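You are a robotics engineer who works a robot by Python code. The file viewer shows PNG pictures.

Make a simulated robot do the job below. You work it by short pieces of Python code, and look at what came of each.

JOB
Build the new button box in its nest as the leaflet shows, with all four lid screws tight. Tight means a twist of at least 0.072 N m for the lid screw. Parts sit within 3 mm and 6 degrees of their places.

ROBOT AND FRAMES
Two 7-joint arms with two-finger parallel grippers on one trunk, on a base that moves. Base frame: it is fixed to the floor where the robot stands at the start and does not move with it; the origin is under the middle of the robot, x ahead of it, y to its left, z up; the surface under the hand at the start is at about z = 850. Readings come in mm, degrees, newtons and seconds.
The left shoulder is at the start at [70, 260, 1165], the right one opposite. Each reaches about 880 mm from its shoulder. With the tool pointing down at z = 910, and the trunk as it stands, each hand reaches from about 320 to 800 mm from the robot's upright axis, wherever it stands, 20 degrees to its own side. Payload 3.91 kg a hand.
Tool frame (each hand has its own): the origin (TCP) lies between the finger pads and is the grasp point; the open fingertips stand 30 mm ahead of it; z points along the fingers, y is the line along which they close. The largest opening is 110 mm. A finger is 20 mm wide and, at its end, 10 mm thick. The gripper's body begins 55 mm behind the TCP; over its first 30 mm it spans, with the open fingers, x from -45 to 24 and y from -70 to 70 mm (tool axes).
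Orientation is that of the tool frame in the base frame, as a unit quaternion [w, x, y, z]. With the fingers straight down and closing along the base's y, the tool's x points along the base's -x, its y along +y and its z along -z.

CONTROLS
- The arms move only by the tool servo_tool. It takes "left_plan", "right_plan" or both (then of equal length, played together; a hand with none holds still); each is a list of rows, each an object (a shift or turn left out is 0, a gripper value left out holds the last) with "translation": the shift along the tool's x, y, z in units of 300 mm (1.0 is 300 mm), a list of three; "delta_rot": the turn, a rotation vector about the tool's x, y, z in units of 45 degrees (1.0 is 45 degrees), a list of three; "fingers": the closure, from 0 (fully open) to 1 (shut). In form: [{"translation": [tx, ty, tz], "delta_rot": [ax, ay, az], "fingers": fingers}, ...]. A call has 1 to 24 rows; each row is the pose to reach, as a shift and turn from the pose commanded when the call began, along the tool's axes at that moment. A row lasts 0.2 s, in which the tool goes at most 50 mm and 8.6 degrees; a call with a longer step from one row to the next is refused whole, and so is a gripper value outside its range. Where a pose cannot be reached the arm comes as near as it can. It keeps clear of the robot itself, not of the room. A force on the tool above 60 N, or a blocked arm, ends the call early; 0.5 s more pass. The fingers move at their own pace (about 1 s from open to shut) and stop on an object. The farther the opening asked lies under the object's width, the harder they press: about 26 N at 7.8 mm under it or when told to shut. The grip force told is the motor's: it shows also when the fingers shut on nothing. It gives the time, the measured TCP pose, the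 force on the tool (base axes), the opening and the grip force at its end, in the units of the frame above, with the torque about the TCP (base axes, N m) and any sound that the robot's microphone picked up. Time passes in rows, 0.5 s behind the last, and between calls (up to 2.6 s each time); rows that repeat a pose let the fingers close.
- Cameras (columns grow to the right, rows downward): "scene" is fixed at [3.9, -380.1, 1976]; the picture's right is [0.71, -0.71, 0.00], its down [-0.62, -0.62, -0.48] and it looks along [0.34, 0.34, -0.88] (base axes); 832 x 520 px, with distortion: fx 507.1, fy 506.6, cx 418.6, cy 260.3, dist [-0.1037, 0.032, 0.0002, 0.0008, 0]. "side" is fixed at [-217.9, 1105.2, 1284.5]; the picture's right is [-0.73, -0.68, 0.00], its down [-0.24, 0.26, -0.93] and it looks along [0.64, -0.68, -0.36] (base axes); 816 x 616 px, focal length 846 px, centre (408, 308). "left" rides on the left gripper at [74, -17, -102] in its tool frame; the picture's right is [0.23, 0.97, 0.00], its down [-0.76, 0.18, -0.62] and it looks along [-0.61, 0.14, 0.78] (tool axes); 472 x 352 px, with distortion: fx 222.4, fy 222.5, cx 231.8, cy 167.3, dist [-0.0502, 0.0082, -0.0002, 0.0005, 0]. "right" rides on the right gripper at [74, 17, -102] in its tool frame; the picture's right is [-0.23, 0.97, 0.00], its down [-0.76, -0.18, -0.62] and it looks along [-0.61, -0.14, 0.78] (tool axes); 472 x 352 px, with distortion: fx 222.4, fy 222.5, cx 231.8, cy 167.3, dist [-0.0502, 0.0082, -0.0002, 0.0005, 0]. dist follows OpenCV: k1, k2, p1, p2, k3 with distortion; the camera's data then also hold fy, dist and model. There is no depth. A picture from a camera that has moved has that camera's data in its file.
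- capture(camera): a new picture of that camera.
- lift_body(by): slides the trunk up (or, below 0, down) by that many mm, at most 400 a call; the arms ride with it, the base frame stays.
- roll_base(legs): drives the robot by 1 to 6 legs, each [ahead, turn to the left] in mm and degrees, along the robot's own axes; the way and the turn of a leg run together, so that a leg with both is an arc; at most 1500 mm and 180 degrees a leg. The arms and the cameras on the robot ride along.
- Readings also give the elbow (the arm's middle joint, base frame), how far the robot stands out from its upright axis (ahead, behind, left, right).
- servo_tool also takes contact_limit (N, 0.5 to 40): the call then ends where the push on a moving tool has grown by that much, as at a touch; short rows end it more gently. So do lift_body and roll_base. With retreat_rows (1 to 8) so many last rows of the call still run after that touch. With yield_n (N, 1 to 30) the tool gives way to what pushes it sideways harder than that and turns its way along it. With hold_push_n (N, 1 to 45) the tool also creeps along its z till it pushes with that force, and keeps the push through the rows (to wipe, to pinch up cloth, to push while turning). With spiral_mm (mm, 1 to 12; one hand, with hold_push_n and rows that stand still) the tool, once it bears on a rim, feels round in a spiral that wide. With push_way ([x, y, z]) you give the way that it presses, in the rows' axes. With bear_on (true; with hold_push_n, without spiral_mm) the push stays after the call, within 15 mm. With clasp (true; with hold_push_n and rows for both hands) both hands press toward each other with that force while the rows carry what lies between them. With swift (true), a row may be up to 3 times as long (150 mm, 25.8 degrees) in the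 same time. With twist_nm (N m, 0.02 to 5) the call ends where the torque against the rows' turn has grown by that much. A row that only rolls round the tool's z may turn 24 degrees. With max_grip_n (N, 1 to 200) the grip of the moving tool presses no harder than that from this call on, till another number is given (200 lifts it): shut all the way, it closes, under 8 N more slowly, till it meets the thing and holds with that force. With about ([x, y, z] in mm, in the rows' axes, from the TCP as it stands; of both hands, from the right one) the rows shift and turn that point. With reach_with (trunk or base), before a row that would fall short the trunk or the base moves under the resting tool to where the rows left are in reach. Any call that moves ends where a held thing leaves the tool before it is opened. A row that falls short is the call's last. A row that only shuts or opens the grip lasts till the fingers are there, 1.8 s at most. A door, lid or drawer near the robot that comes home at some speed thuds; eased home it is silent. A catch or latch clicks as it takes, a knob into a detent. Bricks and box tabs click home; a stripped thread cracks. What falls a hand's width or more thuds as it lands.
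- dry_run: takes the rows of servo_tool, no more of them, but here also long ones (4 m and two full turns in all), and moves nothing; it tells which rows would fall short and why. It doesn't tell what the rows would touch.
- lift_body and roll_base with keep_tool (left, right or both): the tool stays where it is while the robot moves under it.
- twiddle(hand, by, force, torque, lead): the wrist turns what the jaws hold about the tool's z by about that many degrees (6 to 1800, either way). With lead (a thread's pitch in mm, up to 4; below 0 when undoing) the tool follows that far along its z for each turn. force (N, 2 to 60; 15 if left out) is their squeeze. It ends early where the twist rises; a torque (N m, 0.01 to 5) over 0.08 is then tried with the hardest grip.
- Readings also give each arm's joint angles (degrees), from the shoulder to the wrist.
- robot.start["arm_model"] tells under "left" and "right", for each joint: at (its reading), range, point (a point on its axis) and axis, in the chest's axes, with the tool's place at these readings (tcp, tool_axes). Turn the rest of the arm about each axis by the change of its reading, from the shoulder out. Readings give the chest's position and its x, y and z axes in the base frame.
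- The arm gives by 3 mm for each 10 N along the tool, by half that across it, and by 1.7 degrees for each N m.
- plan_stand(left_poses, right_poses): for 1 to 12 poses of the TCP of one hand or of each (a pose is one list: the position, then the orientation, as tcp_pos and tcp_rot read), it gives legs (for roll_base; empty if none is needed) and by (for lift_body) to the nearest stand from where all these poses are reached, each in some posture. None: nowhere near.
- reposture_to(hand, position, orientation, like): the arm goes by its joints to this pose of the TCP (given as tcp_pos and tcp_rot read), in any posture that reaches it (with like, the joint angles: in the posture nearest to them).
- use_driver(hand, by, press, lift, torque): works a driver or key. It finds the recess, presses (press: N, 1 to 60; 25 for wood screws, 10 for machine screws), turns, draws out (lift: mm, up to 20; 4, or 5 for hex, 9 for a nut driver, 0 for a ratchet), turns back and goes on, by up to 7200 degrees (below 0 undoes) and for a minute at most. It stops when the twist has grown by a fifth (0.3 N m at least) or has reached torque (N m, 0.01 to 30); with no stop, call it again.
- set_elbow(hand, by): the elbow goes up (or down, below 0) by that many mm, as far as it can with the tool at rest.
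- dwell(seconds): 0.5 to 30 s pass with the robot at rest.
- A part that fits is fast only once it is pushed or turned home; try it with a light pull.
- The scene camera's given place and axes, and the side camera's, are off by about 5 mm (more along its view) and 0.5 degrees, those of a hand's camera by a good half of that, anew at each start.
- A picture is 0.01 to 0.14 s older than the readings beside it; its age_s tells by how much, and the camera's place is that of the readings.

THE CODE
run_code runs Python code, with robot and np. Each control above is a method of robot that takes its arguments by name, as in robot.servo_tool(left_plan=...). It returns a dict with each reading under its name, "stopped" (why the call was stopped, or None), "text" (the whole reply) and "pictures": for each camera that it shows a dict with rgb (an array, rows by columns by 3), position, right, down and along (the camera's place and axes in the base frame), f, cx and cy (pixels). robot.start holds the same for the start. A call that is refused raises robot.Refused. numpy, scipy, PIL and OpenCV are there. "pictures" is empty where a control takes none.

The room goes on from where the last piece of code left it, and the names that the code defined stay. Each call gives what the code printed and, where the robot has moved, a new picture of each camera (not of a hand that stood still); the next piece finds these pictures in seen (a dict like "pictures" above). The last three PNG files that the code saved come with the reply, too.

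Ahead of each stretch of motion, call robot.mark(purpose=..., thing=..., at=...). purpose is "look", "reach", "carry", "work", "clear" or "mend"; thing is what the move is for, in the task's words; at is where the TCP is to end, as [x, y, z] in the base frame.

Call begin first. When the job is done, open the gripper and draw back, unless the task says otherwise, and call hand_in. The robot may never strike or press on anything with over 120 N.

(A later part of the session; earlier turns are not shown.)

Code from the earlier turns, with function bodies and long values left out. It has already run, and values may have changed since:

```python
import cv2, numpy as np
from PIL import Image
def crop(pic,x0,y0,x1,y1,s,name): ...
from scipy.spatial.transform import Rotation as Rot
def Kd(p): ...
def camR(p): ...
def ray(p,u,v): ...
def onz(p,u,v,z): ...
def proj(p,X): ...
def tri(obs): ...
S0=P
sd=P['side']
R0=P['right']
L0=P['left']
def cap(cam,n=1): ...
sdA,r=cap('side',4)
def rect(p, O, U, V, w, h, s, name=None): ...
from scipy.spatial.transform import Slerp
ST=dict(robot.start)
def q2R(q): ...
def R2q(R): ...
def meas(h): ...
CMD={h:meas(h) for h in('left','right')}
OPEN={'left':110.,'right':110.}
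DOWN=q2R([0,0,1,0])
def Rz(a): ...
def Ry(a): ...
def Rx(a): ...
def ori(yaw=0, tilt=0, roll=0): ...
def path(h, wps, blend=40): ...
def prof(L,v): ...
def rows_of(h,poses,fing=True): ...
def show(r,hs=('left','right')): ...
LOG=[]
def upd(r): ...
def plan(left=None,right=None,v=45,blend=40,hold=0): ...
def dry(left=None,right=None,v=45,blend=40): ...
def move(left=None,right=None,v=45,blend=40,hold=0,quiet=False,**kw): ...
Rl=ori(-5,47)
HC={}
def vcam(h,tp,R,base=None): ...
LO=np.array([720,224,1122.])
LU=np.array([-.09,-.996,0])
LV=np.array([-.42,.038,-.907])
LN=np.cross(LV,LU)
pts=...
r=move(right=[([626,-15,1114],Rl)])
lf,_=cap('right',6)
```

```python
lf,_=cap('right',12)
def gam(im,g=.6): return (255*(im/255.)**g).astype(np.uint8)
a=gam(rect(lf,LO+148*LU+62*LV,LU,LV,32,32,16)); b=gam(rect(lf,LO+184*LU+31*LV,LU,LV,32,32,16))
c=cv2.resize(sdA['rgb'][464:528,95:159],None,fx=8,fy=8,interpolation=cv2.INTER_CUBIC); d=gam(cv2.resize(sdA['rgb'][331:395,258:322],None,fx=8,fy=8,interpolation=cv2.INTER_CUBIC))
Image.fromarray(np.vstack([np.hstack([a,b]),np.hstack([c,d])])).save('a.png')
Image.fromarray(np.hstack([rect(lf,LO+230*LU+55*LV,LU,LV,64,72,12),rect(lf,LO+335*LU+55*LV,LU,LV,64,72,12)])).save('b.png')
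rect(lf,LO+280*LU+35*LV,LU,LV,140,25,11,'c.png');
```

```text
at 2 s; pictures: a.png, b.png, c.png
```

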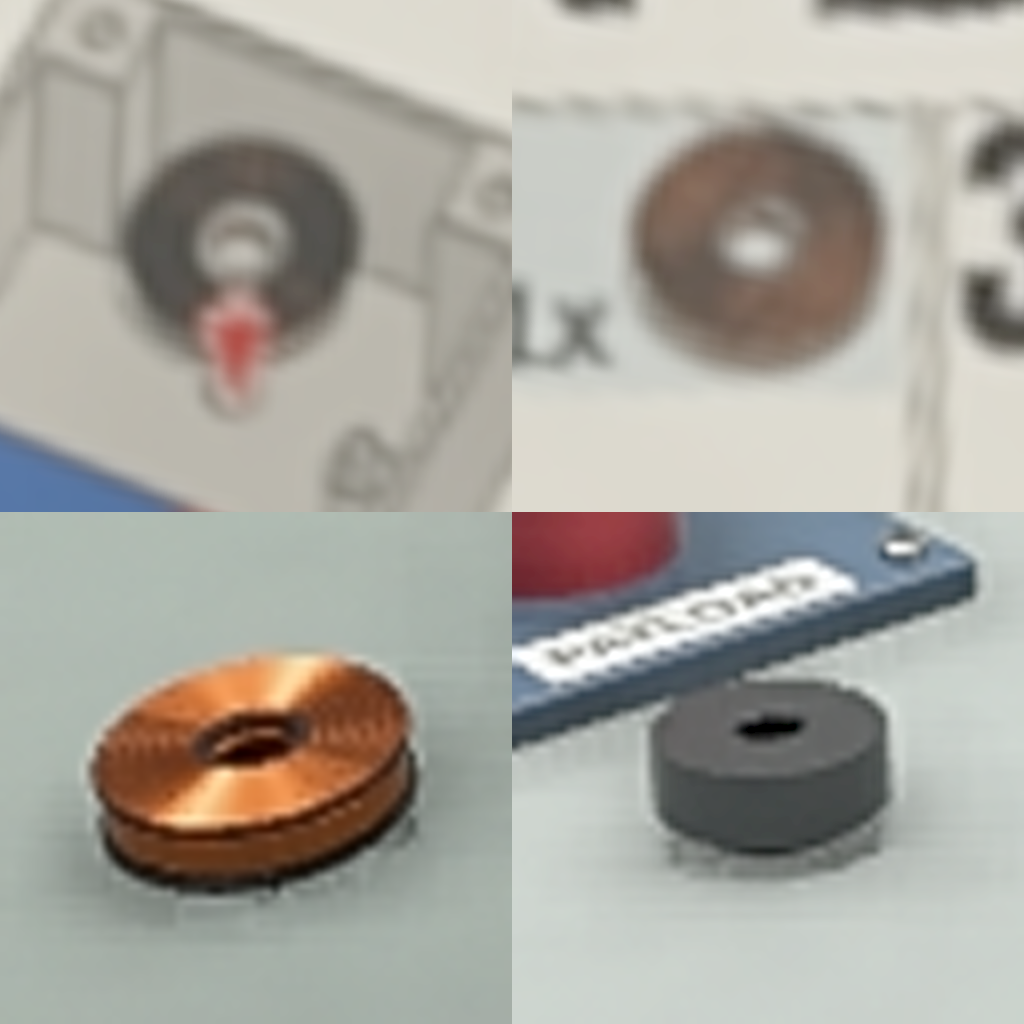

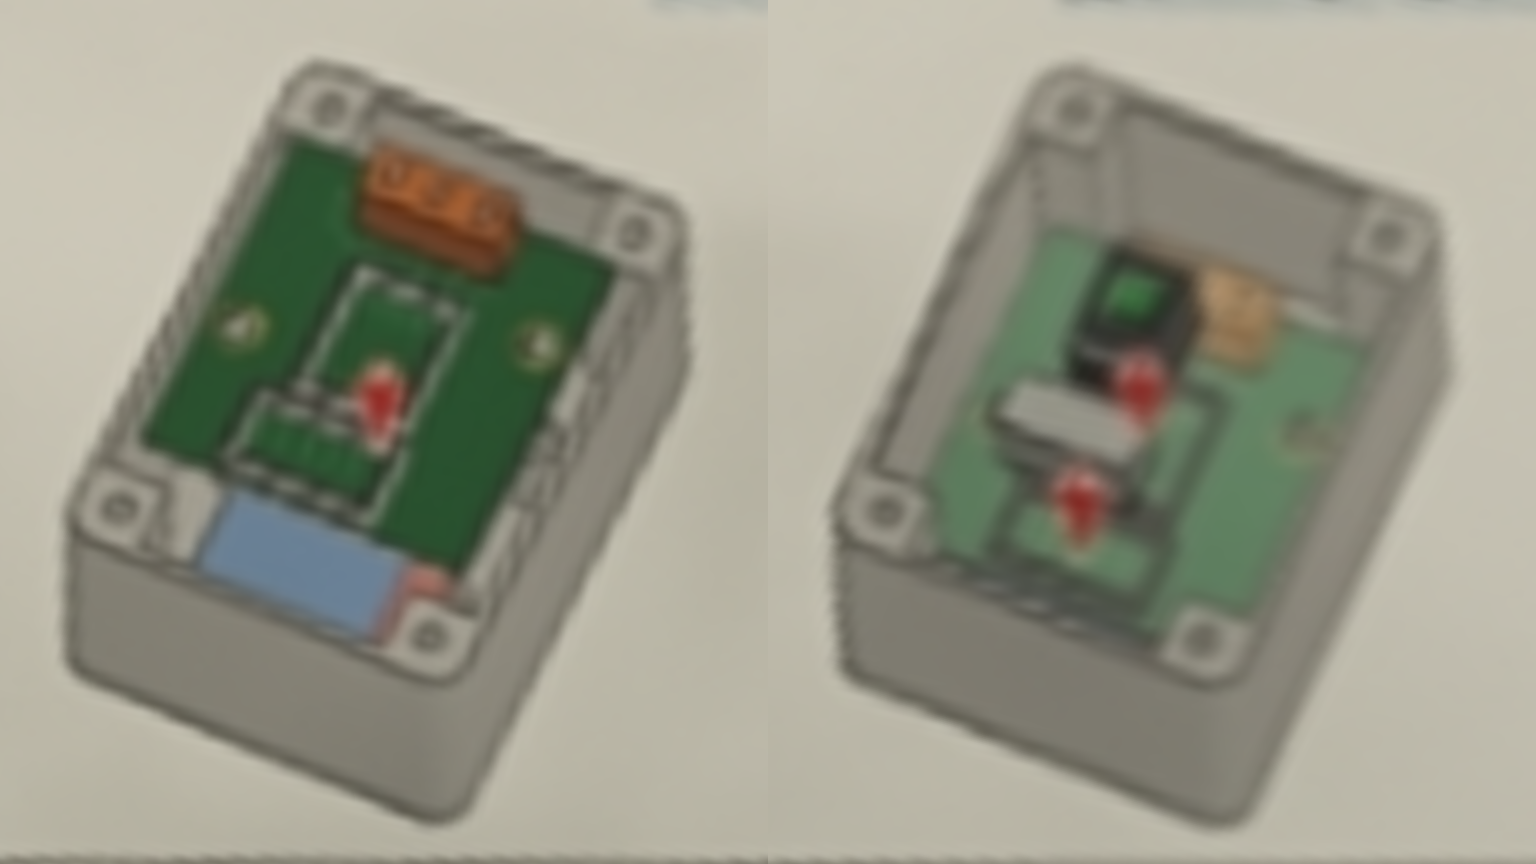

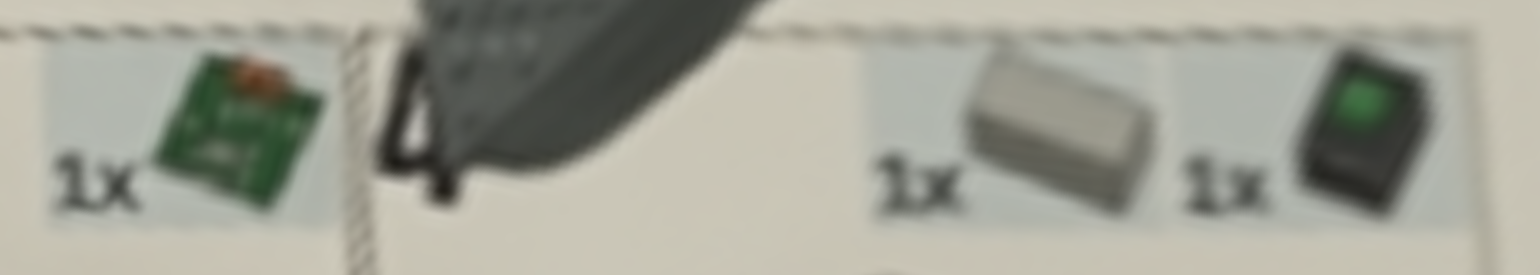

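```python
from PIL import ImageDraw
def top(p,cx,cy,z,w,h,s,name=None,grid=10,yaw=0,g=1,marks=None):
    # top view, up=+x, right=-y (turned by yaw); w along y, h along x
    ex=Rz(yaw).apply([1,0,0]);ey=Rz(yaw).apply([0,1,0]);C=np.array([cx,cy,z],float)
    im=rect(p,C+ex*h/2+ey*w/2,-ey,-ex,w,h,s)
    if g!=1: im=gam(im,g)
    I=Image.fromarray(im);D=ImageDraw.Draw(I)
    ox,oy=(cx,cy) if yaw==0 else (0,0)
    if grid:
        xs=np.arange(np.ceil((ox-h/2)/grid)*grid,ox+h/2,grid);ys=np.arange(np.ceil((oy-w/2)/grid)*grid,oy+w/2,grid)
        for x in xs:
            v=(ox+h/2-x)*s;D.text((2,v-5),'%d'%x,fill=(255,0,0))
            for y in ys:
                u=(oy+w/2-y)*s;D.line([u-2,v,u+2,v],fill=(255,0,0));D.line([u,v-2,u,v+2],fill=(255,0,0))
        for y in ys: D.text(((oy+w/2-y)*s-10,2),'%d'%y,fill=(255,0,0))
    for m in (marks if marks is not None else []):
        d=np.array([m[0],m[1],z])-C;u=(w/2-d@ey)*s;v=(h/2-d@ex)*s
        D.line([u-7,v,u+7,v],fill=(0,255,255));D.line([u,v-7,u,v+7],fill=(0,255,255))
    if name: I.save(name)
    return np.array(I)
scB,_=cap('scene',6)
top(scB,450,-290,865,520,460,2.4,'a.png',50)
top(R0,400,-145,905,180,200,5,'b.png',20)
top(scB,560,600,865,620,560,2,'c.png',50)
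tp,R=meas('right');print(R.inv().apply(lf['position']-tp),np.degrees(Rot.from_matrix((R.inv().as_matrix()@camR(lf))@HC['right'][1].T).as_rotvec()))
for n,a,b in [('nearR',(503/4,30+222/4),(560+703/5,180+272/5)),('nearL',(658/4,30+201/4),(560+590/5,180+308/5)),('farL',(722/4,30+414/4),(560+338/5,180+248/5))]:
    print(n,tri([(R0,a[0]-.4,a[1]-.4),(sd,b[0]-.4,b[1]-.4)]))
AM=robot.start['arm_model']
def fk(h,q,full=False):
    m=AM[h];R=Rot.identity();t=np.zeros(3);pts=[];ax=[]
    for i in range(7):
        p=R.apply(m['point'][i])+t;a=R.apply(m['axis'][i]);a/=np.linalg.norm(a);pts.append(p);ax.append(a)
        Q=Rot.from_rotvec(a*np.radians(q[i]-m['at'][i]));R=Q*R;t=Q.apply(t-p)+p
    tcp=R.apply(m['tcp'])+t;Rt=R*Rot.from_matrix(np.array(m['tool_axes']).T)
    return (tcp,Rt,np.array(pts),np.array(ax)) if full else (tcp,Rt)
a,b=fk('right',ST['right_joint angles']);print(a+ST['chest position'],R2q(b))
```

```text
[  71.03   16.71 -101.94] [0.12 0.04 0.05]
nearR (array([ 314.26, -143.94,  919.21]), [2.77, 2.77])
nearL (array([321.97, -84.71, 918.38]), [3.46, 3.46])
farL (array([412.7 , -94.89, 916.93]), [4.06, 4.06])
[ 624.22  -16.23 1115.4 ] [0.39898524126359375, 0.03784429395092511, 0.9160107496172563, -0.01740382874026244]
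at 2 s; pictures: a.png, b.png, c.png
```

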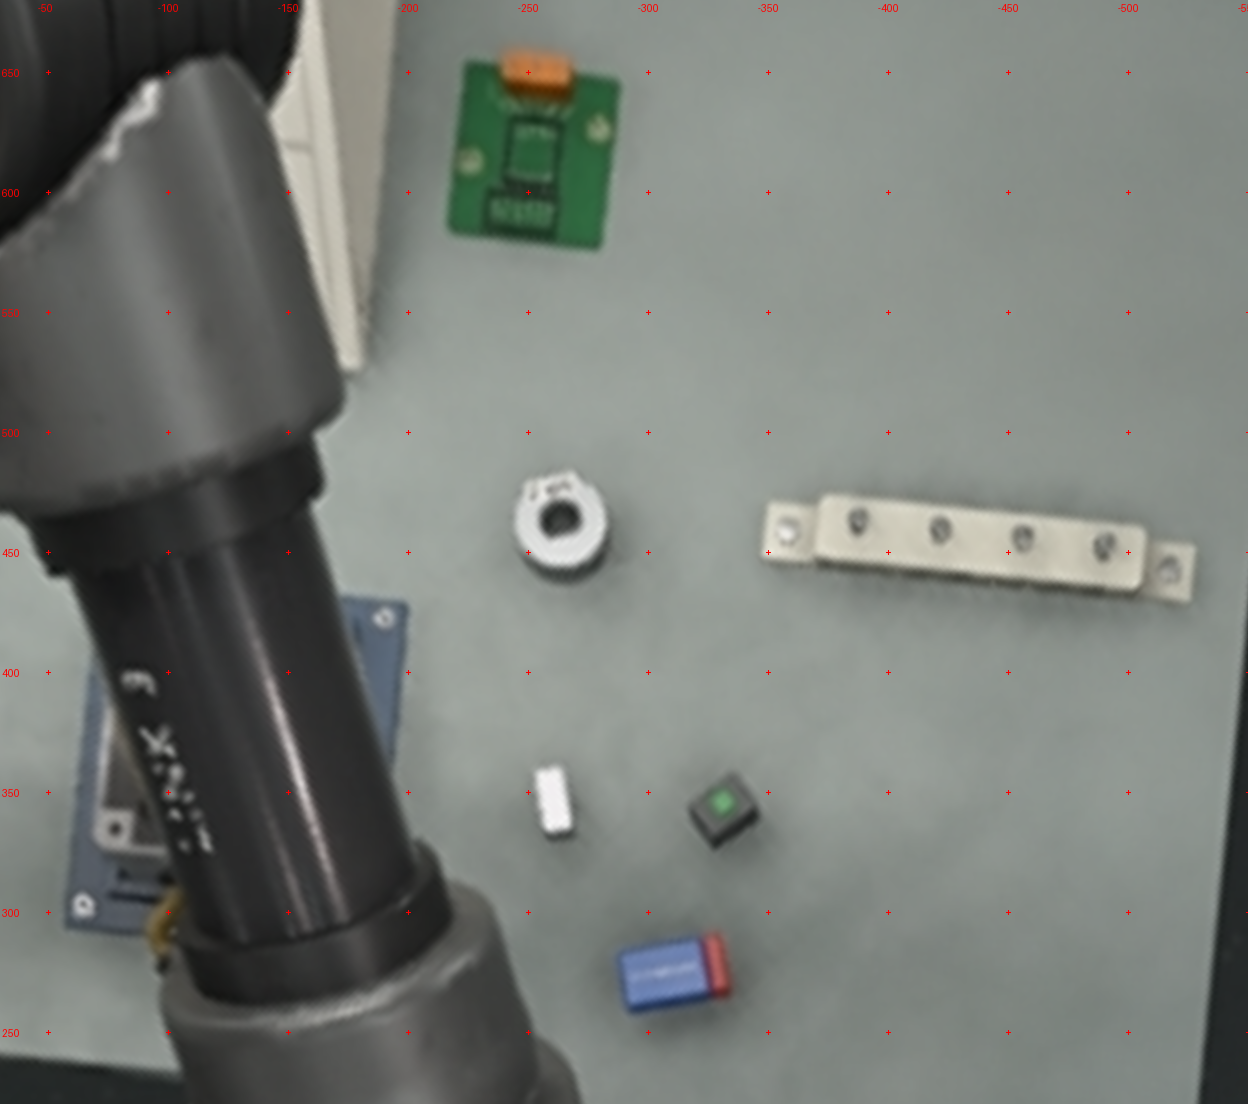

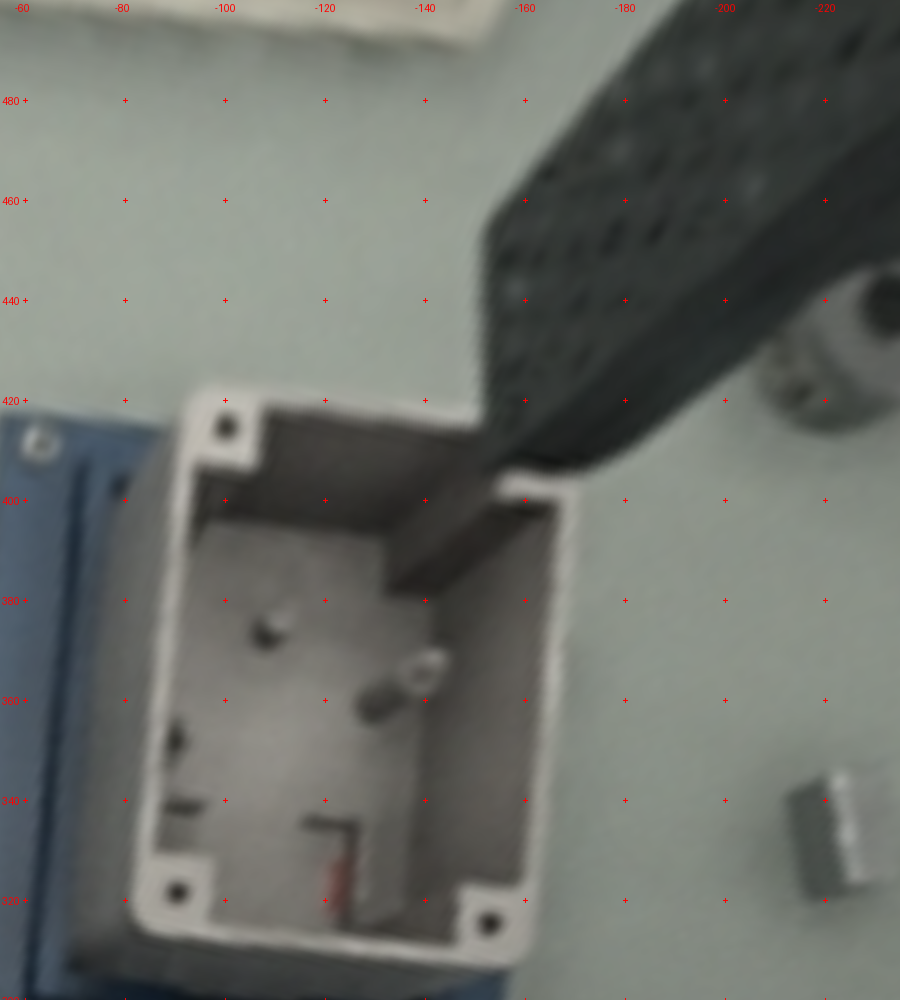

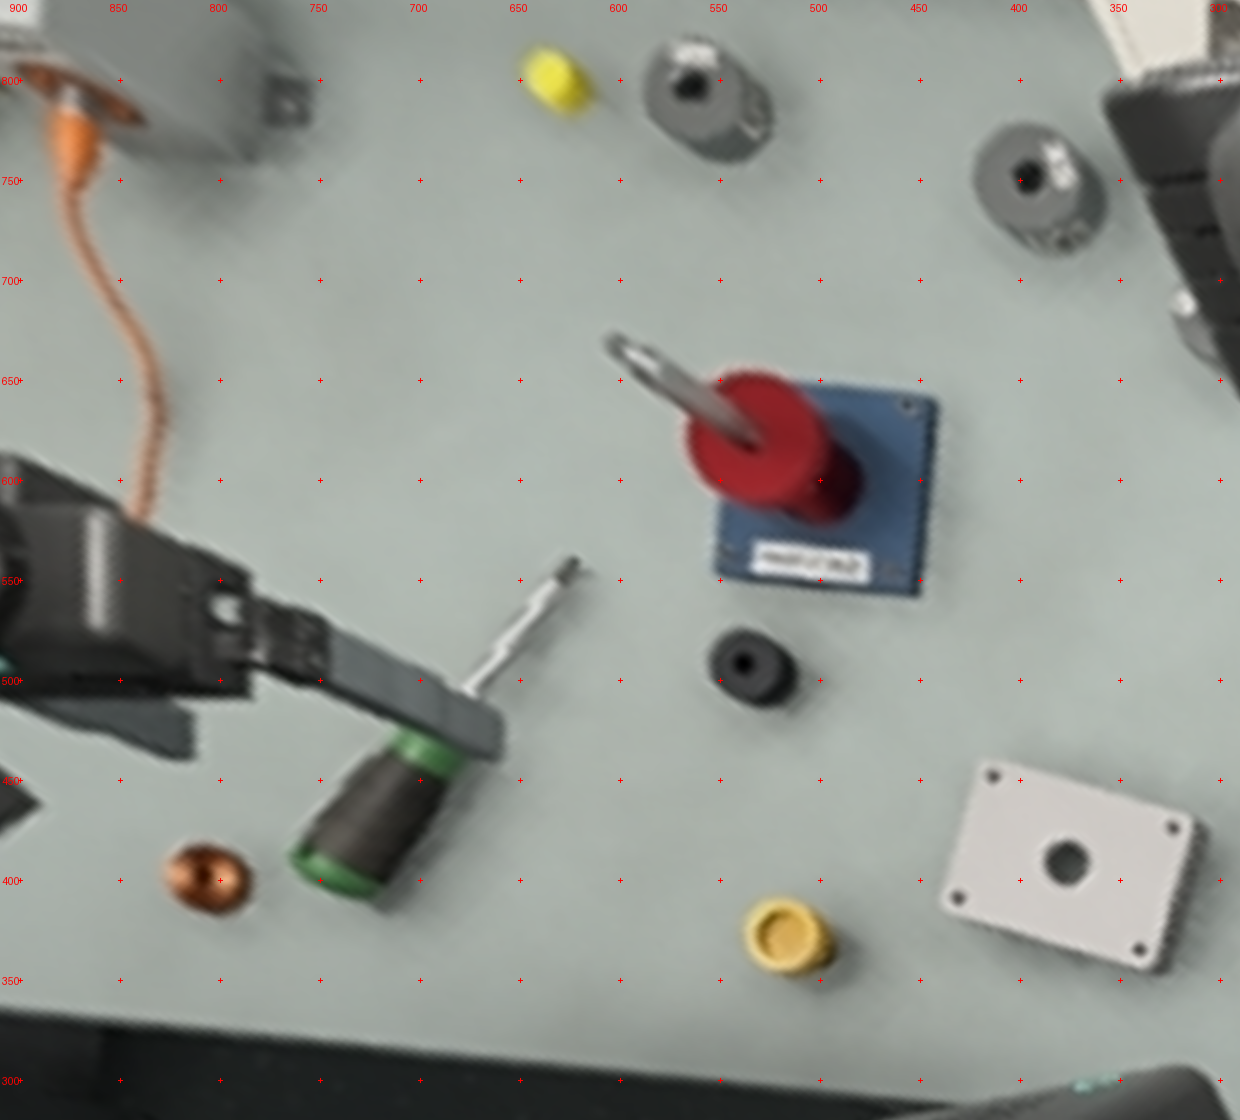

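```python
robot.mark(purpose='reach',thing='battery',at=[274,-311,888])
r=move(right=[([392,-143,1000],ori(-5,0),80)])
PICS={}
def snap(h,name,n=6):
    p,_=cap(h,n)
    if h in('left','right'):
        p['tcp'],p['R']=meas(h);p['hand']=h;p['w']=ST[h+'_gripper_width'];p['J']=list(ST[h+'_joint angles']);p['cmd']=CMD[h]
        print(name,'cam in tool',p['R'].inv().apply(p['position']-p['tcp']),np.degrees(Rot.from_matrix((p['R'].inv().as_matrix()@camR(p))@HC[h][1].T).as_rotvec()))
    PICS[name]=p;return p
b1=snap('right','b1')
crop(b1,130,0,350,190,5,'a.png')
top(b1,366,-126,905,120,140,7,'b.png',10);
```

```text
t 4.8 stopped: None
  right pos [ 390.8 -143.7 1002.6] err [-1.2 -0.7  2.6] rerr [-0.22  0.12  0.07] F [0.2, 0.1, -0.8] T [0.03, -0.01, -0.01] w 79.0 gf 0.0 
    J [126.4, 19.4, -115.5, 131.7, -58.6, 17.9, -155.5]
  > right joints allow a turn about the tool's z of: [320.0, -10.0]
b1 cam in tool [  72.67   18.32 -102.14] [-0.    0.04  0.04]
at 5 s; pictures: scene, right, side, a.png, b.png
```

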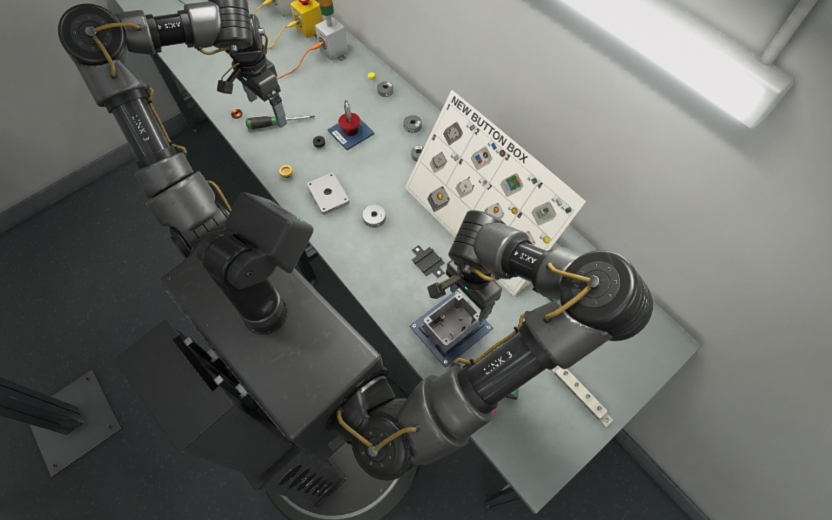

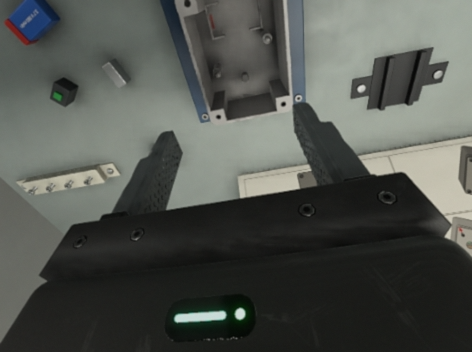

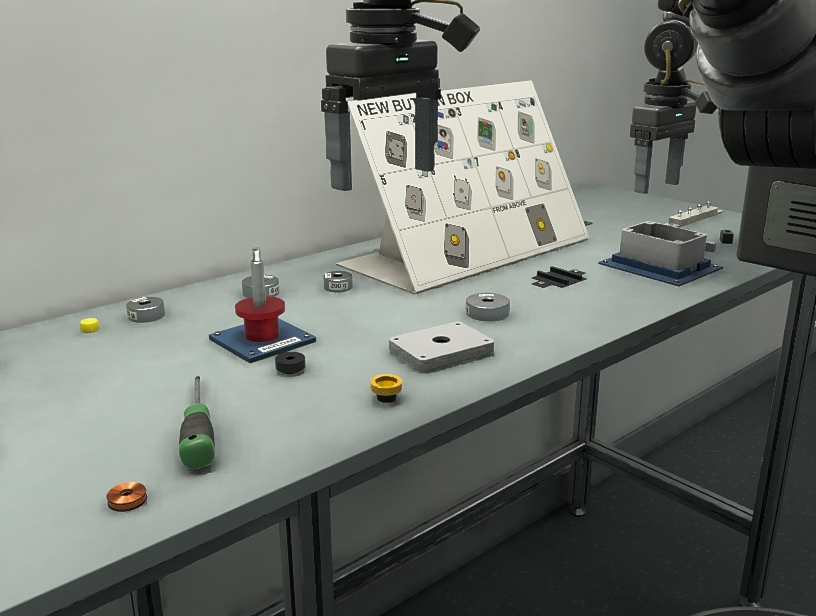

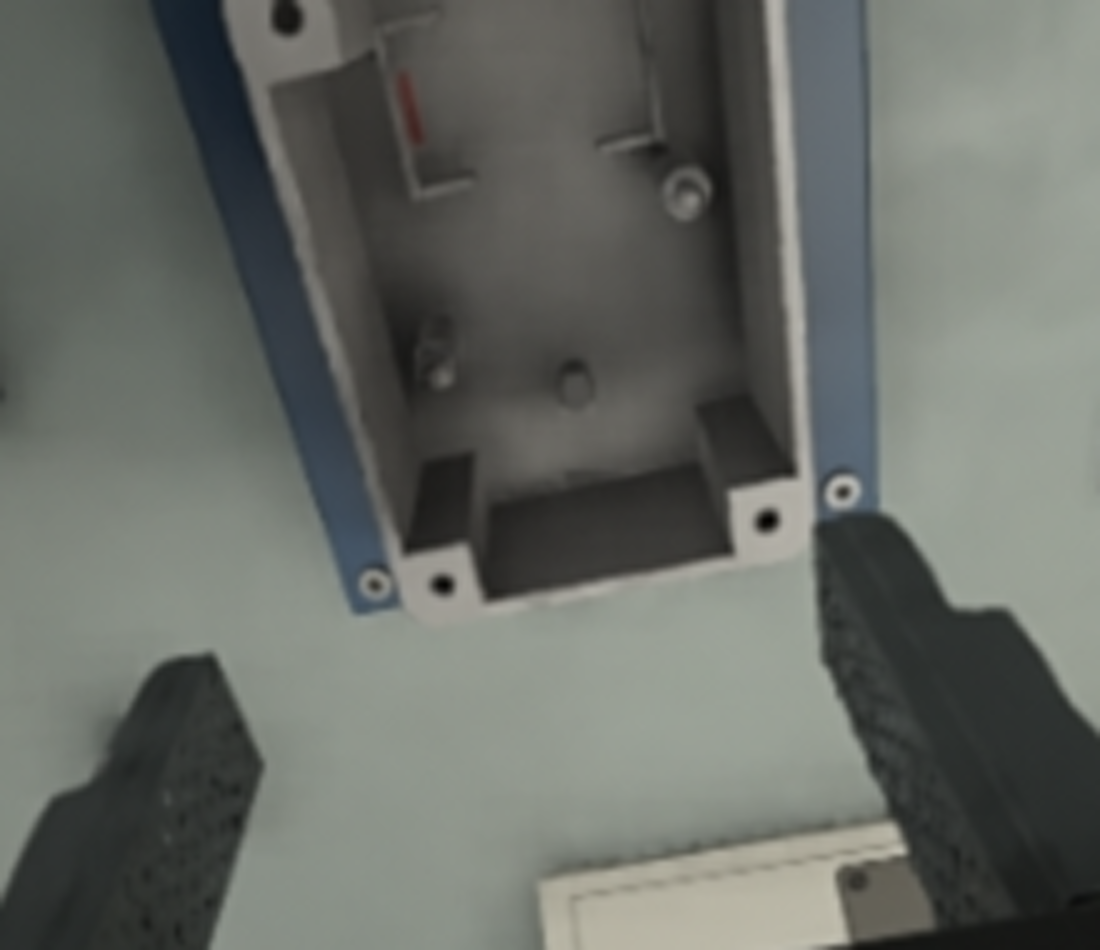

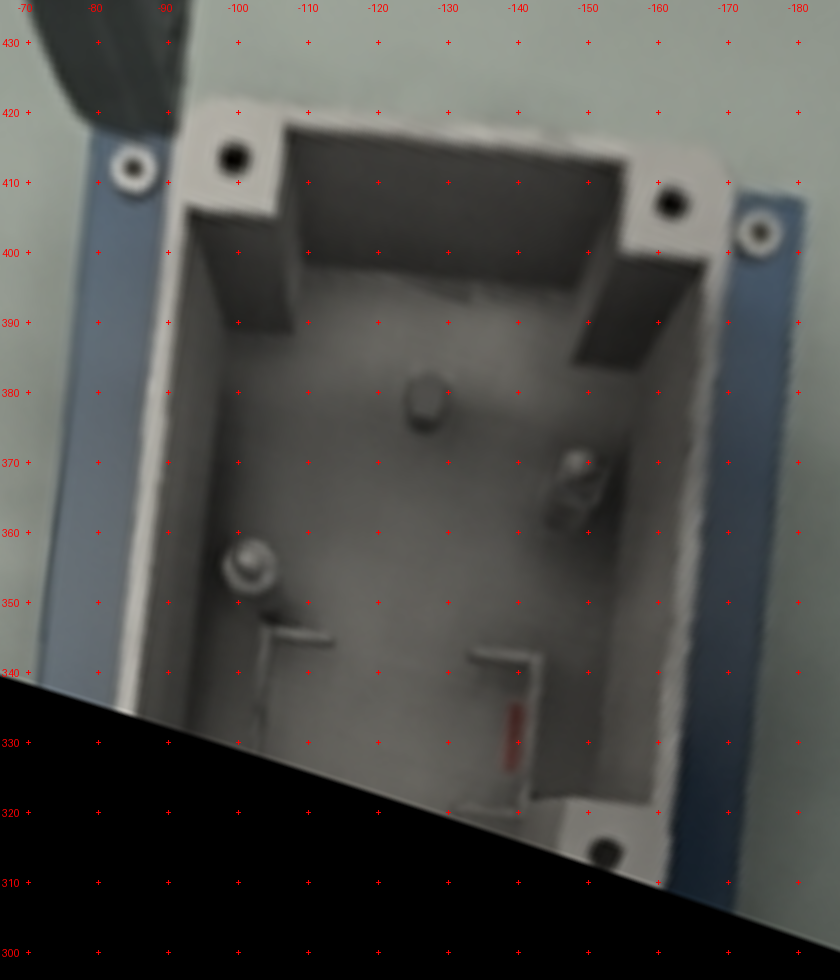

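```python
NOM={'right':np.array([74,17,-102.]),'left':np.array([74,-17,-102.])}
def toolcam(p,h,mount=None):
    t,M=mount or (NOM[h],HC[h][1]); q=dict(p); q.update(position=np.array(t),right=M[:,0],down=M[:,1],along=M[:,2]); return q
def plane(p,O,U,V,u0,u1,v0,v1,s,name=None,grid=10,g=1):
    O,U,V=[np.array(a,float) for a in(O,U,V)]
    im=rect(p,O+u0*U+v0*V,U,V,u1-u0,v1-v0,s)
    if g!=1: im=gam(im,g)
    I=Image.fromarray(im);D=ImageDraw.Draw(I)
    for a in np.arange(np.ceil(u0/grid)*grid,u1,grid):
        D.text(((a-u0)*s-5,2),'%d'%a,fill=(255,0,0))
        for b in np.arange(np.ceil(v0/grid)*grid,v1,grid):
            x,y=(a-u0)*s,(b-v0)*s;D.line([x-2,y,x+2,y],fill=(255,0,0));D.line([x,y-2,x,y+2],fill=(255,0,0));D.text((2,y-5),'%d'%b,fill=(255,0,0))
    if name:I.save(name)
    return np.array(I)
plane(toolcam(b1,'right'),[10,0,0],[0,1,0],[0,0,1],-75,75,-55,45,9,'a.png',g=.6)
plane(toolcam(L0,'left'),[10,0,0],[0,1,0],[0,0,1],-85,85,-55,45,8,'b.png',g=.6)
crop(sdA,310,0,490,200,5,'c.png')
for h in('left','right'):
    a,b=fk(h,ST[h+'_joint angles']);print(a+ST['chest position'],ST[h+'_tcp_pos'])
l1=snap('left','l1')
```

```text
[ 372.68  499.2  1125.07] [373.2, 499.1, 1124.7]
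[ 391.79 -143.64 1001.66] [390.8, -143.7, 1002.6]
l1 cam in tool [  73.6   -17.71 -102.96] [-0.09  0.01 -0.  ]
at 5 s; pictures: a.png, b.png, c.png
```

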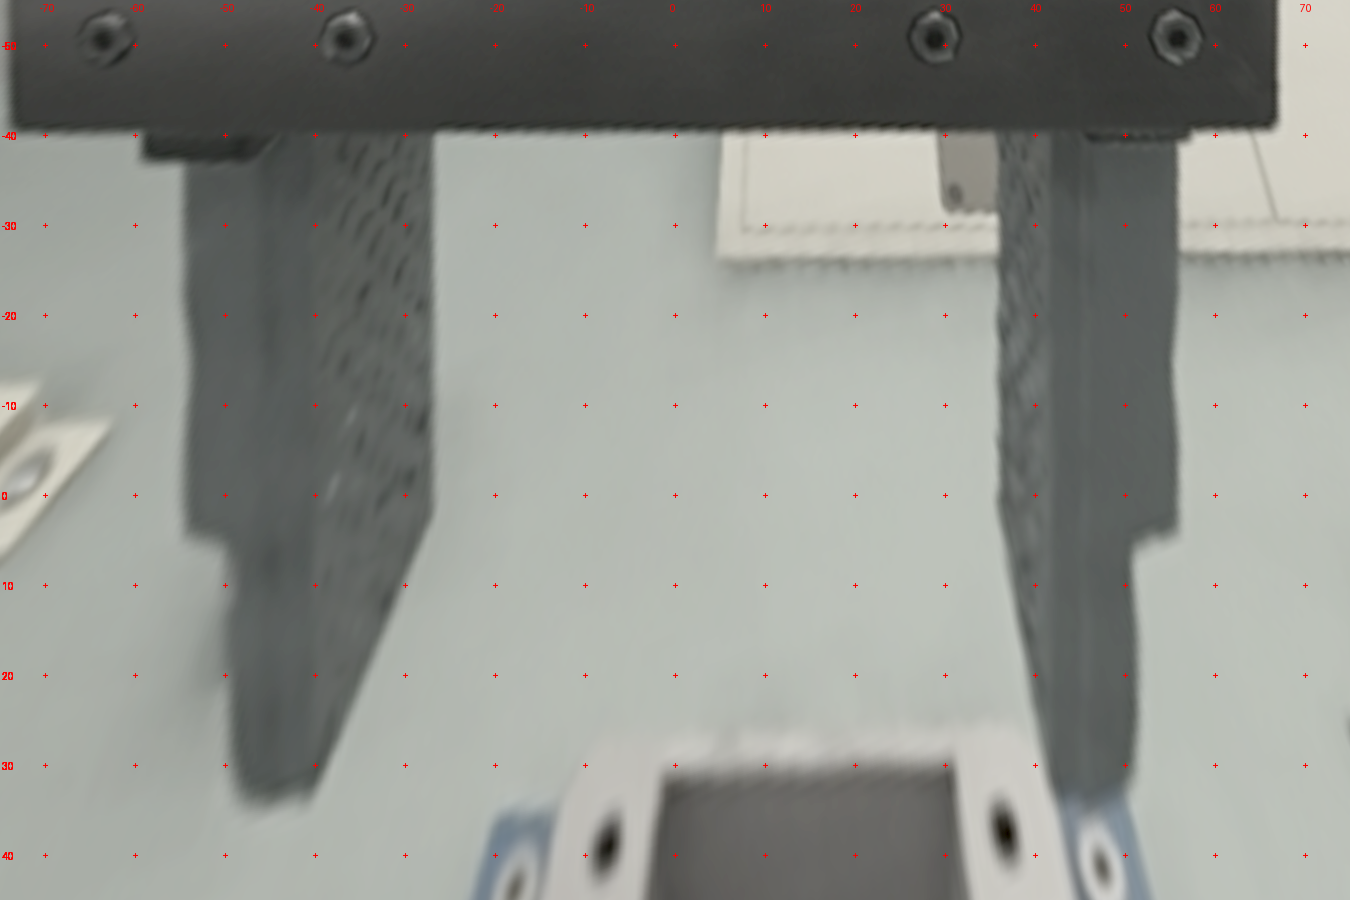

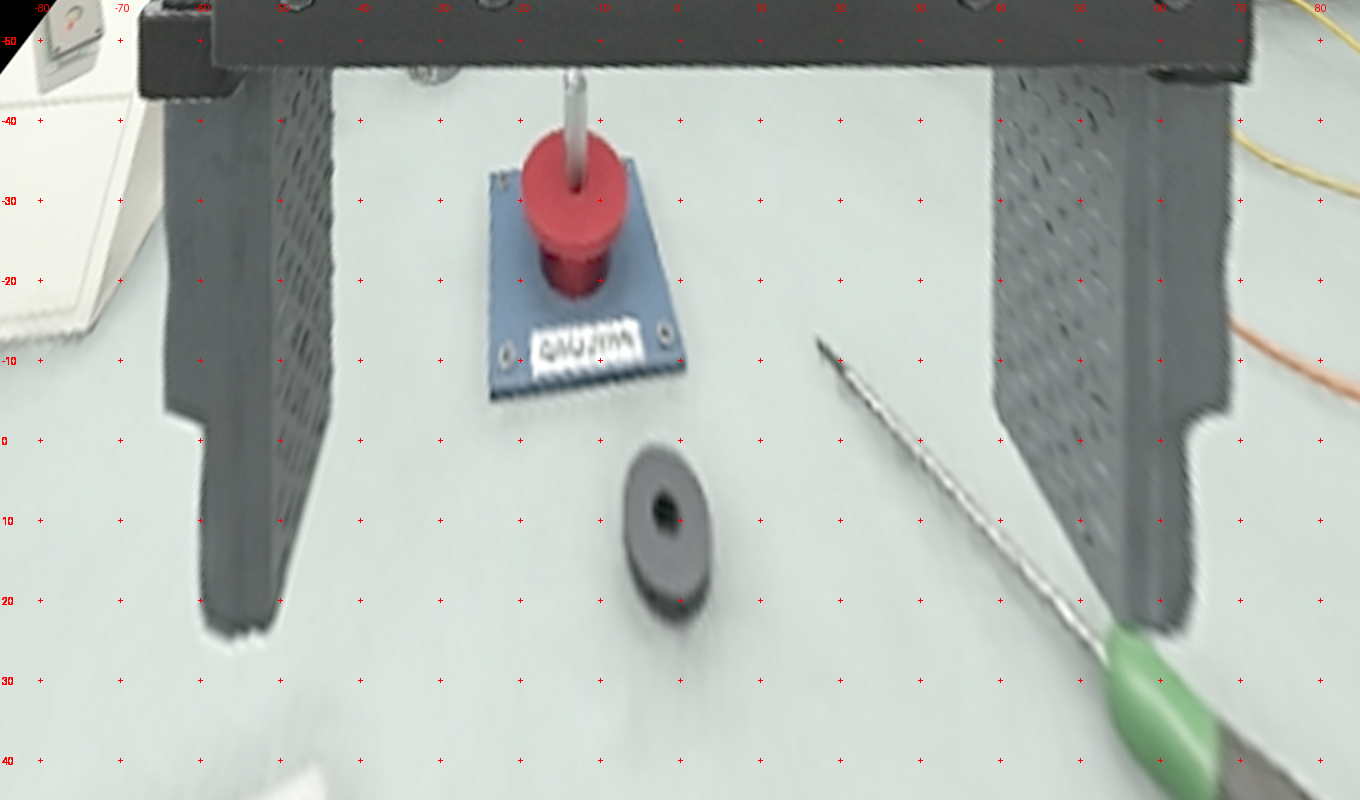

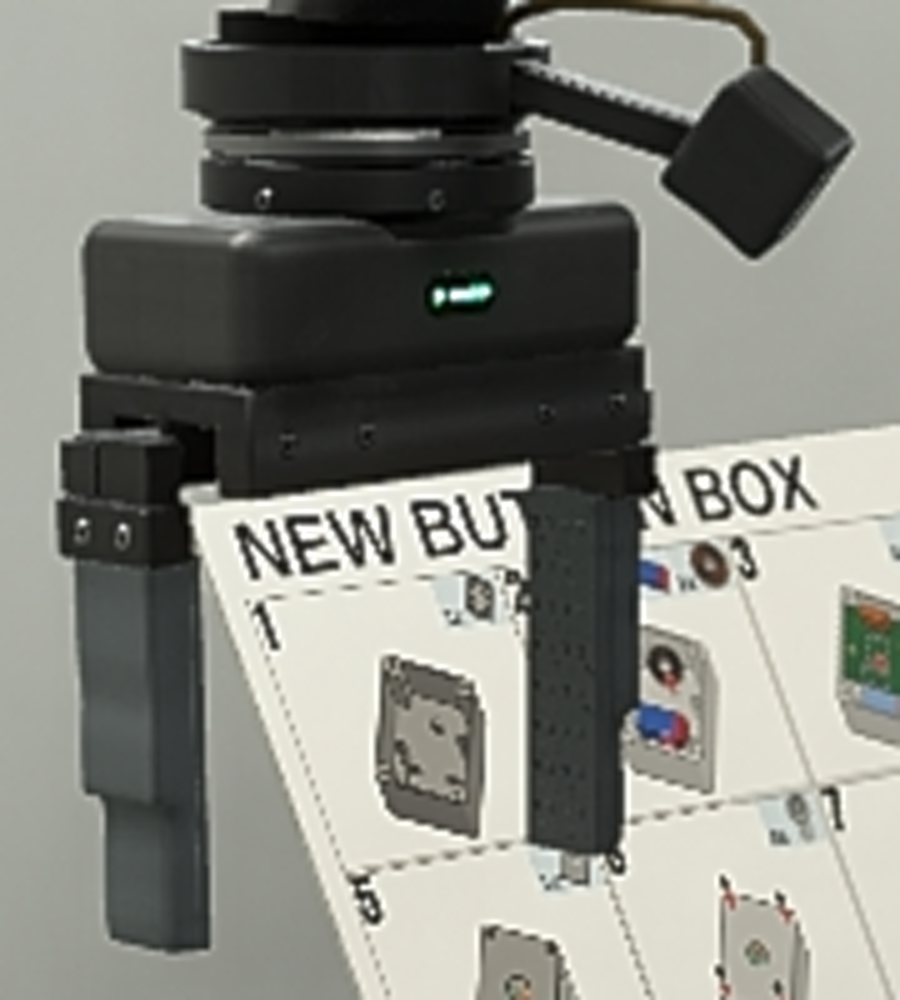

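```python
from scipy.optimize import least_squares
from scipy.ndimage import map_coordinates,gaussian_filter1d
def gray(p,ch=None):
    im=p['rgb'].astype(float); return im.mean(2) if ch is None else im@np.array(ch,float)
def edge_search(G,uv,nrm,search=2.5,sign=0,thr=3):
    ts=np.arange(-search-1,search+1.001,.125);out=[]
    for c,n in zip(uv,nrm):
        q=c+ts[:,None]*n
        if q[:,0].min()<1 or q[:,1].min()<1 or q[:,0].max()>G.shape[1]-2 or q[:,1].max()>G.shape[0]-2: continue
        v=map_coordinates(G,[q[:,1],q[:,0]],order=1); d=gaussian_filter1d(v,4.5,order=1)*8
        d=np.abs(d) if sign==0 else d*sign
        i=8+np.argmax(d[8:-8])
        if d[i]<thr or i in(8,len(d)-9): continue
        den=d[i-1]-2*d[i]+d[i+1]; o=.5*(d[i-1]-d[i+1])/den if den<0 else 0
        out.append(c+(ts[i]+o*.125)*n)
    return np.array(out).reshape(-1,2)
def curvepts(p,X,inside=None,search=2.5,sign=0,ch=None,thr=3):
    # sign=+1: brighter outside
    uv=proj(p,X);t=np.gradient(uv,axis=0);t/=np.linalg.norm(t,axis=1)[:,None];n=np.stack([t[:,1],-t[:,0]],1)
    if inside is not None:
        c=proj(p,inside)[0]; n*=np.sign(((uv-c)*n).sum(1))[:,None]
    return edge_search(gray(p,ch),uv,n,search,sign,thr)
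def linepts(p,A,B,inside=None,search=2.5,sign=0,ch=None,thr=3):
    A,B=np.array(A,float),np.array(B,float);a,b=proj(p,[A,B]);n=int(np.clip(np.linalg.norm(a-b),3,40))
    return curvepts(p,A+np.linspace(0,1,n)[:,None]*(B-A),inside,search,sign,ch,thr)
def und(p,uv):
    K,d=Kd(p);uv=np.array(uv,float).reshape(-1,1,2)
    if len(uv)==0: return np.zeros((0,3))
    xy=cv2.undistortPointsIter(uv,K,d,None,None,(3,50,1e-9))[:,0];return np.c_[xy,np.ones(len(xy))]
def lineres(C,M,f,xn,A,B):
    n=np.cross((np.array(A)-C)@M,(np.array(B)-C)@M);return f*(xn@n)/np.hypot(n[0],n[1])
def overlay(p,box,s,name,pts=(),lines=(),g=1):
    x0,y0,x1,y1=box;c=cv2.resize(np.ascontiguousarray(p['rgb'][y0:y1,x0:x1]),None,fx=s,fy=s,interpolation=cv2.INTER_CUBIC)
    I=Image.fromarray(gam(c,g) if g!=1 else c);D=ImageDraw.Draw(I);T=lambda q:((q[0]-x0+.5)*s-.5,(q[1]-y0+.5)*s-.5)
    for L in lines:
        L=np.array(L,float);L=np.vstack([L[i]+np.linspace(0,1,5)[:,None]*(L[i+1]-L[i]) for i in range(len(L)-1)]);D.line([T(q) for q in proj(p,L)],fill=(0,255,255))
    for q in pts: x,y=T(q);D.ellipse([x-1,y-1,x+1,y+1],fill=(255,0,0))
    st=10 if s>=5 else 20
    for u in range(-(-x0//st)*st,x1,st): x=T((u,0))[0];D.line([x,0,x,5],fill=(255,255,0));D.text((x+2,2),str(u),fill=(255,255,0))
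    for v in range(-(-y0//st)*st,y1,st): y=T((0,v))[1];D.line([0,y,5,y],fill=(255,255,0));D.text((6,y-5),str(v),fill=(255,255,0))
    if name:I.save(name)
    return np.array(I)
MT={'right':(np.array([71.5,15.4,-100.1]),HC['right'][1]),'left':(np.array([75.5,-19.5,-100.5]),HC['left'][1])}
def fingerobs(p,h,w):
    c=toolcam(p,h,MT[h]);o=[]
    for s in(1,-1):
        y=s*w/2
        for k,A,B in(('far',[-10,y,-15],[-10,y,26]),('bot',[-7,y,30],[8,y,30]),('thin',[10,y+s*9.7,6],[10,y+s*9.7,22]),('thick',[10,y+s*14.3,-33],[10,y+s*14.3,-2])):
            o.append((k,s,w,linepts(c,A,B,[5,y,10],3,1)))
    return o
FO={'right':[(p,fingerobs(p,'right',w)) for p,w in((R0,110),(lf,110),(b1,79))],'left':[(l1,fingerobs(l1,'left',110))]}
def fline(k,s,w,t1=10,t2=14.5):
    y=s*w/2
    return {'far':([-10,y,-15],[-10,y,26]),'bot':([-7,y,30],[8,y,30]),'thin':([10,y+s*t1,6],[10,y+s*t1,22]),'thick':([10,y+s*t2,-33],[10,y+s*t2,-2])}[k]
def fres(h,C,M,t1,t2):
    return [lineres(C,M,222.4,und(p,pts),*fline(k,s,w,t1,t2)) for p,o in FO[h] for k,s,w,pts in o]
for h in('right','left'):
    def f(x): return np.r_[np.concatenate(fres(h,x[:3],Rot.from_rotvec(np.radians(x[3:6])).as_matrix()@HC[h][1],x[6],x[7]))/1.0,x[3:6]/.3]
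    s=least_squares(f,np.r_[MT[h][0],0,0,0,10,14.5],loss='soft_l1');x=s.x;print(h,x,np.sqrt(np.diag(np.linalg.inv(s.jac.T@s.jac))))
    MT[h]=(x[:3],Rot.from_rotvec(np.radians(x[3:6])).as_matrix()@HC[h][1]);print([(round(r.mean(),2),round(r.std(),2)) for r in map(np.array,fres(h,*MT[h],x[6],x[7])) if len(r)].__repr__().replace('np.float64',''))
def fmodel(w): return [[[10,s*w/2,-30],[10,s*w/2,30],[-10,s*w/2,30],[-10,s*w/2,-30]] for s in(1,-1)]+[[[10,s*w/2,30],[10,s*(w/2+10),30],[10,s*(w/2+10),2],[10,s*(w/2+14.5),2],[10,s*(w/2+14.5),-30]] for s in(1,-1)]
overlay(toolcam(b1,'right',MT['right']),(100,80,390,220),5,'a.png',np.vstack([o[3] for o in FO['right'][2][1]]),fmodel(79),.7)
overlay(toolcam(l1,'left',MT['left']),(50,90,400,230),4,'b.png',np.vstack([o[3] for o in FO['left'][0][1]]),fmodel(110),.7);
```

```text
right [  71.13   15.69 -101.59   -0.05   -0.04    0.09    8.37   13.04] [0.3  0.33 0.28 0.09 0.16 0.11 0.11 0.1 ]
[((-0.09), (0.16)), ((-0.05), (0.09)), ((0.41), (1.39)), ((-0.17), (0.25)), ((-0.26), (0.15)), ((-0.17), (0.72)), ((0.71), (0.31)), ((0.26), (0.35)), ((-0.17), (0.5)), ((-0.07), (0.1)), ((-0.06), (0.74)), ((-0.08), (0.5)), ((-0.21), (0.09)), ((0.4), (0.85)), ((0.76), (0.38)), ((0.26), (0.36)), ((0.06), (0.27)), ((0.19), (0.08)), ((0.95), (0.38)), ((0.43), (0.36)), ((-0.48), (0.1)), ((-0.25), (0.07)), ((-0.27), (0.41)), ((-0.16), (0.39))]
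left [  75.35  -19.91 -100.57    0.01   -0.02   -0.13    8.46   13.14] [0.45 0.66 0.42 0.16 0.22 0.21 0.18 0.17]
[((0.18), (0.1)), ((-0.01), (0.08)), ((-0.37), (0.38)), ((-0.06), (0.35)), ((0.11), (0.2)), ((-0.02), (0.12)), ((-0.23), (0.33)), ((-0.02), (0.27))]
at 5 s; pictures: a.png, b.png
```

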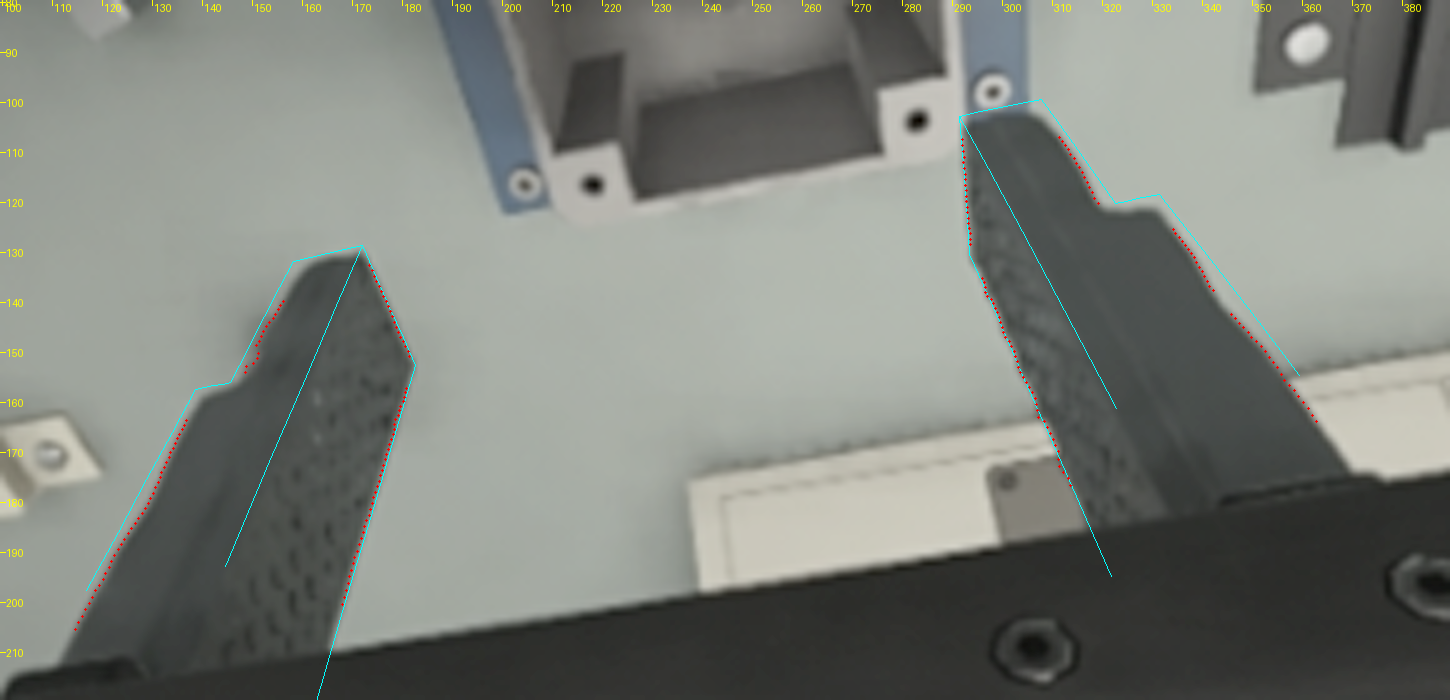

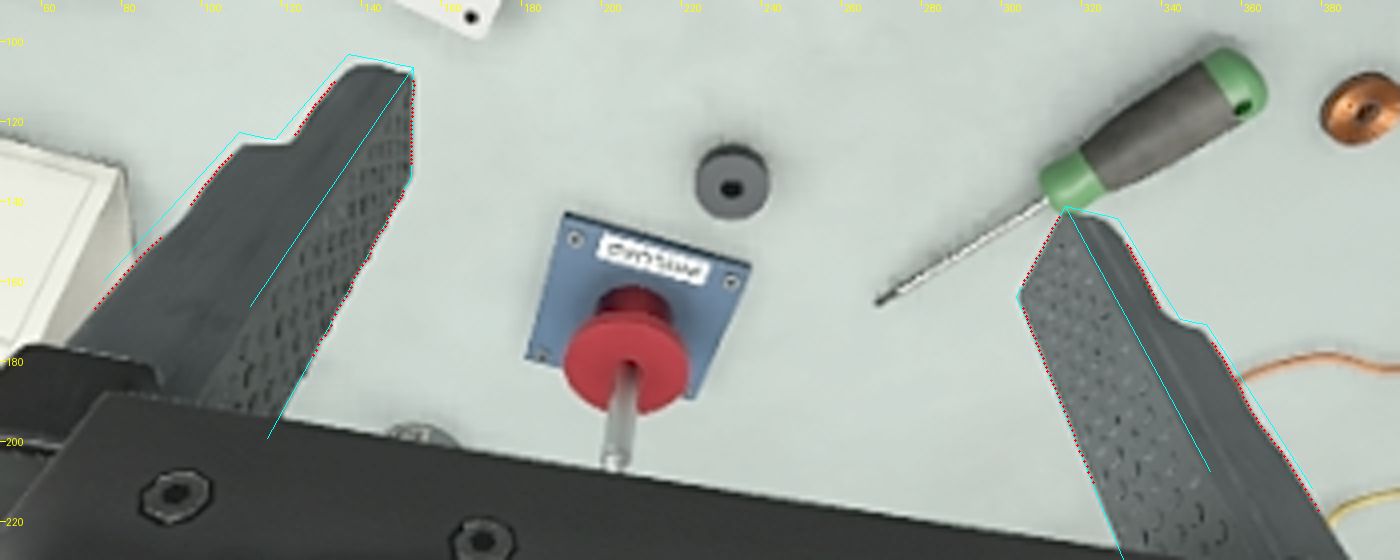

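```python
sc1=snap('scene','sc1',8);sd1=snap('side','sd1',6);b1=snap('right','b1',14)
for h,p in(('right',R0),('left',L0)):
    p.update(tcp=np.array(robot.start[h+'_tcp_pos']),R=q2R(robot.start[h+'_tcp_rot']),hand=h,w=110,J=robot.start[h+'_joint angles']);p['cmd']=(p['tcp'],p['R'])
PICS['R0']=R0;PICS['L0']=L0
def cal(p,tp=None,R=None):
    h=p['hand'];tp=p['tcp'] if tp is None else tp;R=p['R'] if R is None else R
    q=dict(p);M=R.as_matrix()@MT[h][1];q.update(position=tp+R.apply(MT[h][0]),right=M[:,0],down=M[:,1],along=M[:,2]);return q
overlay(sc1,(400,235,510,375),8,'a.png',g=.8)
overlay(b1,(160,0,320,130),8,'b.png',g=.7)
overlay(R0,(105,40,215,145),10,'c.png',g=.7);
```

```text
b1 cam in tool [  72.67   18.32 -102.14] [-0.    0.04  0.04]
at 5 s; pictures: a.png, b.png, c.png
```

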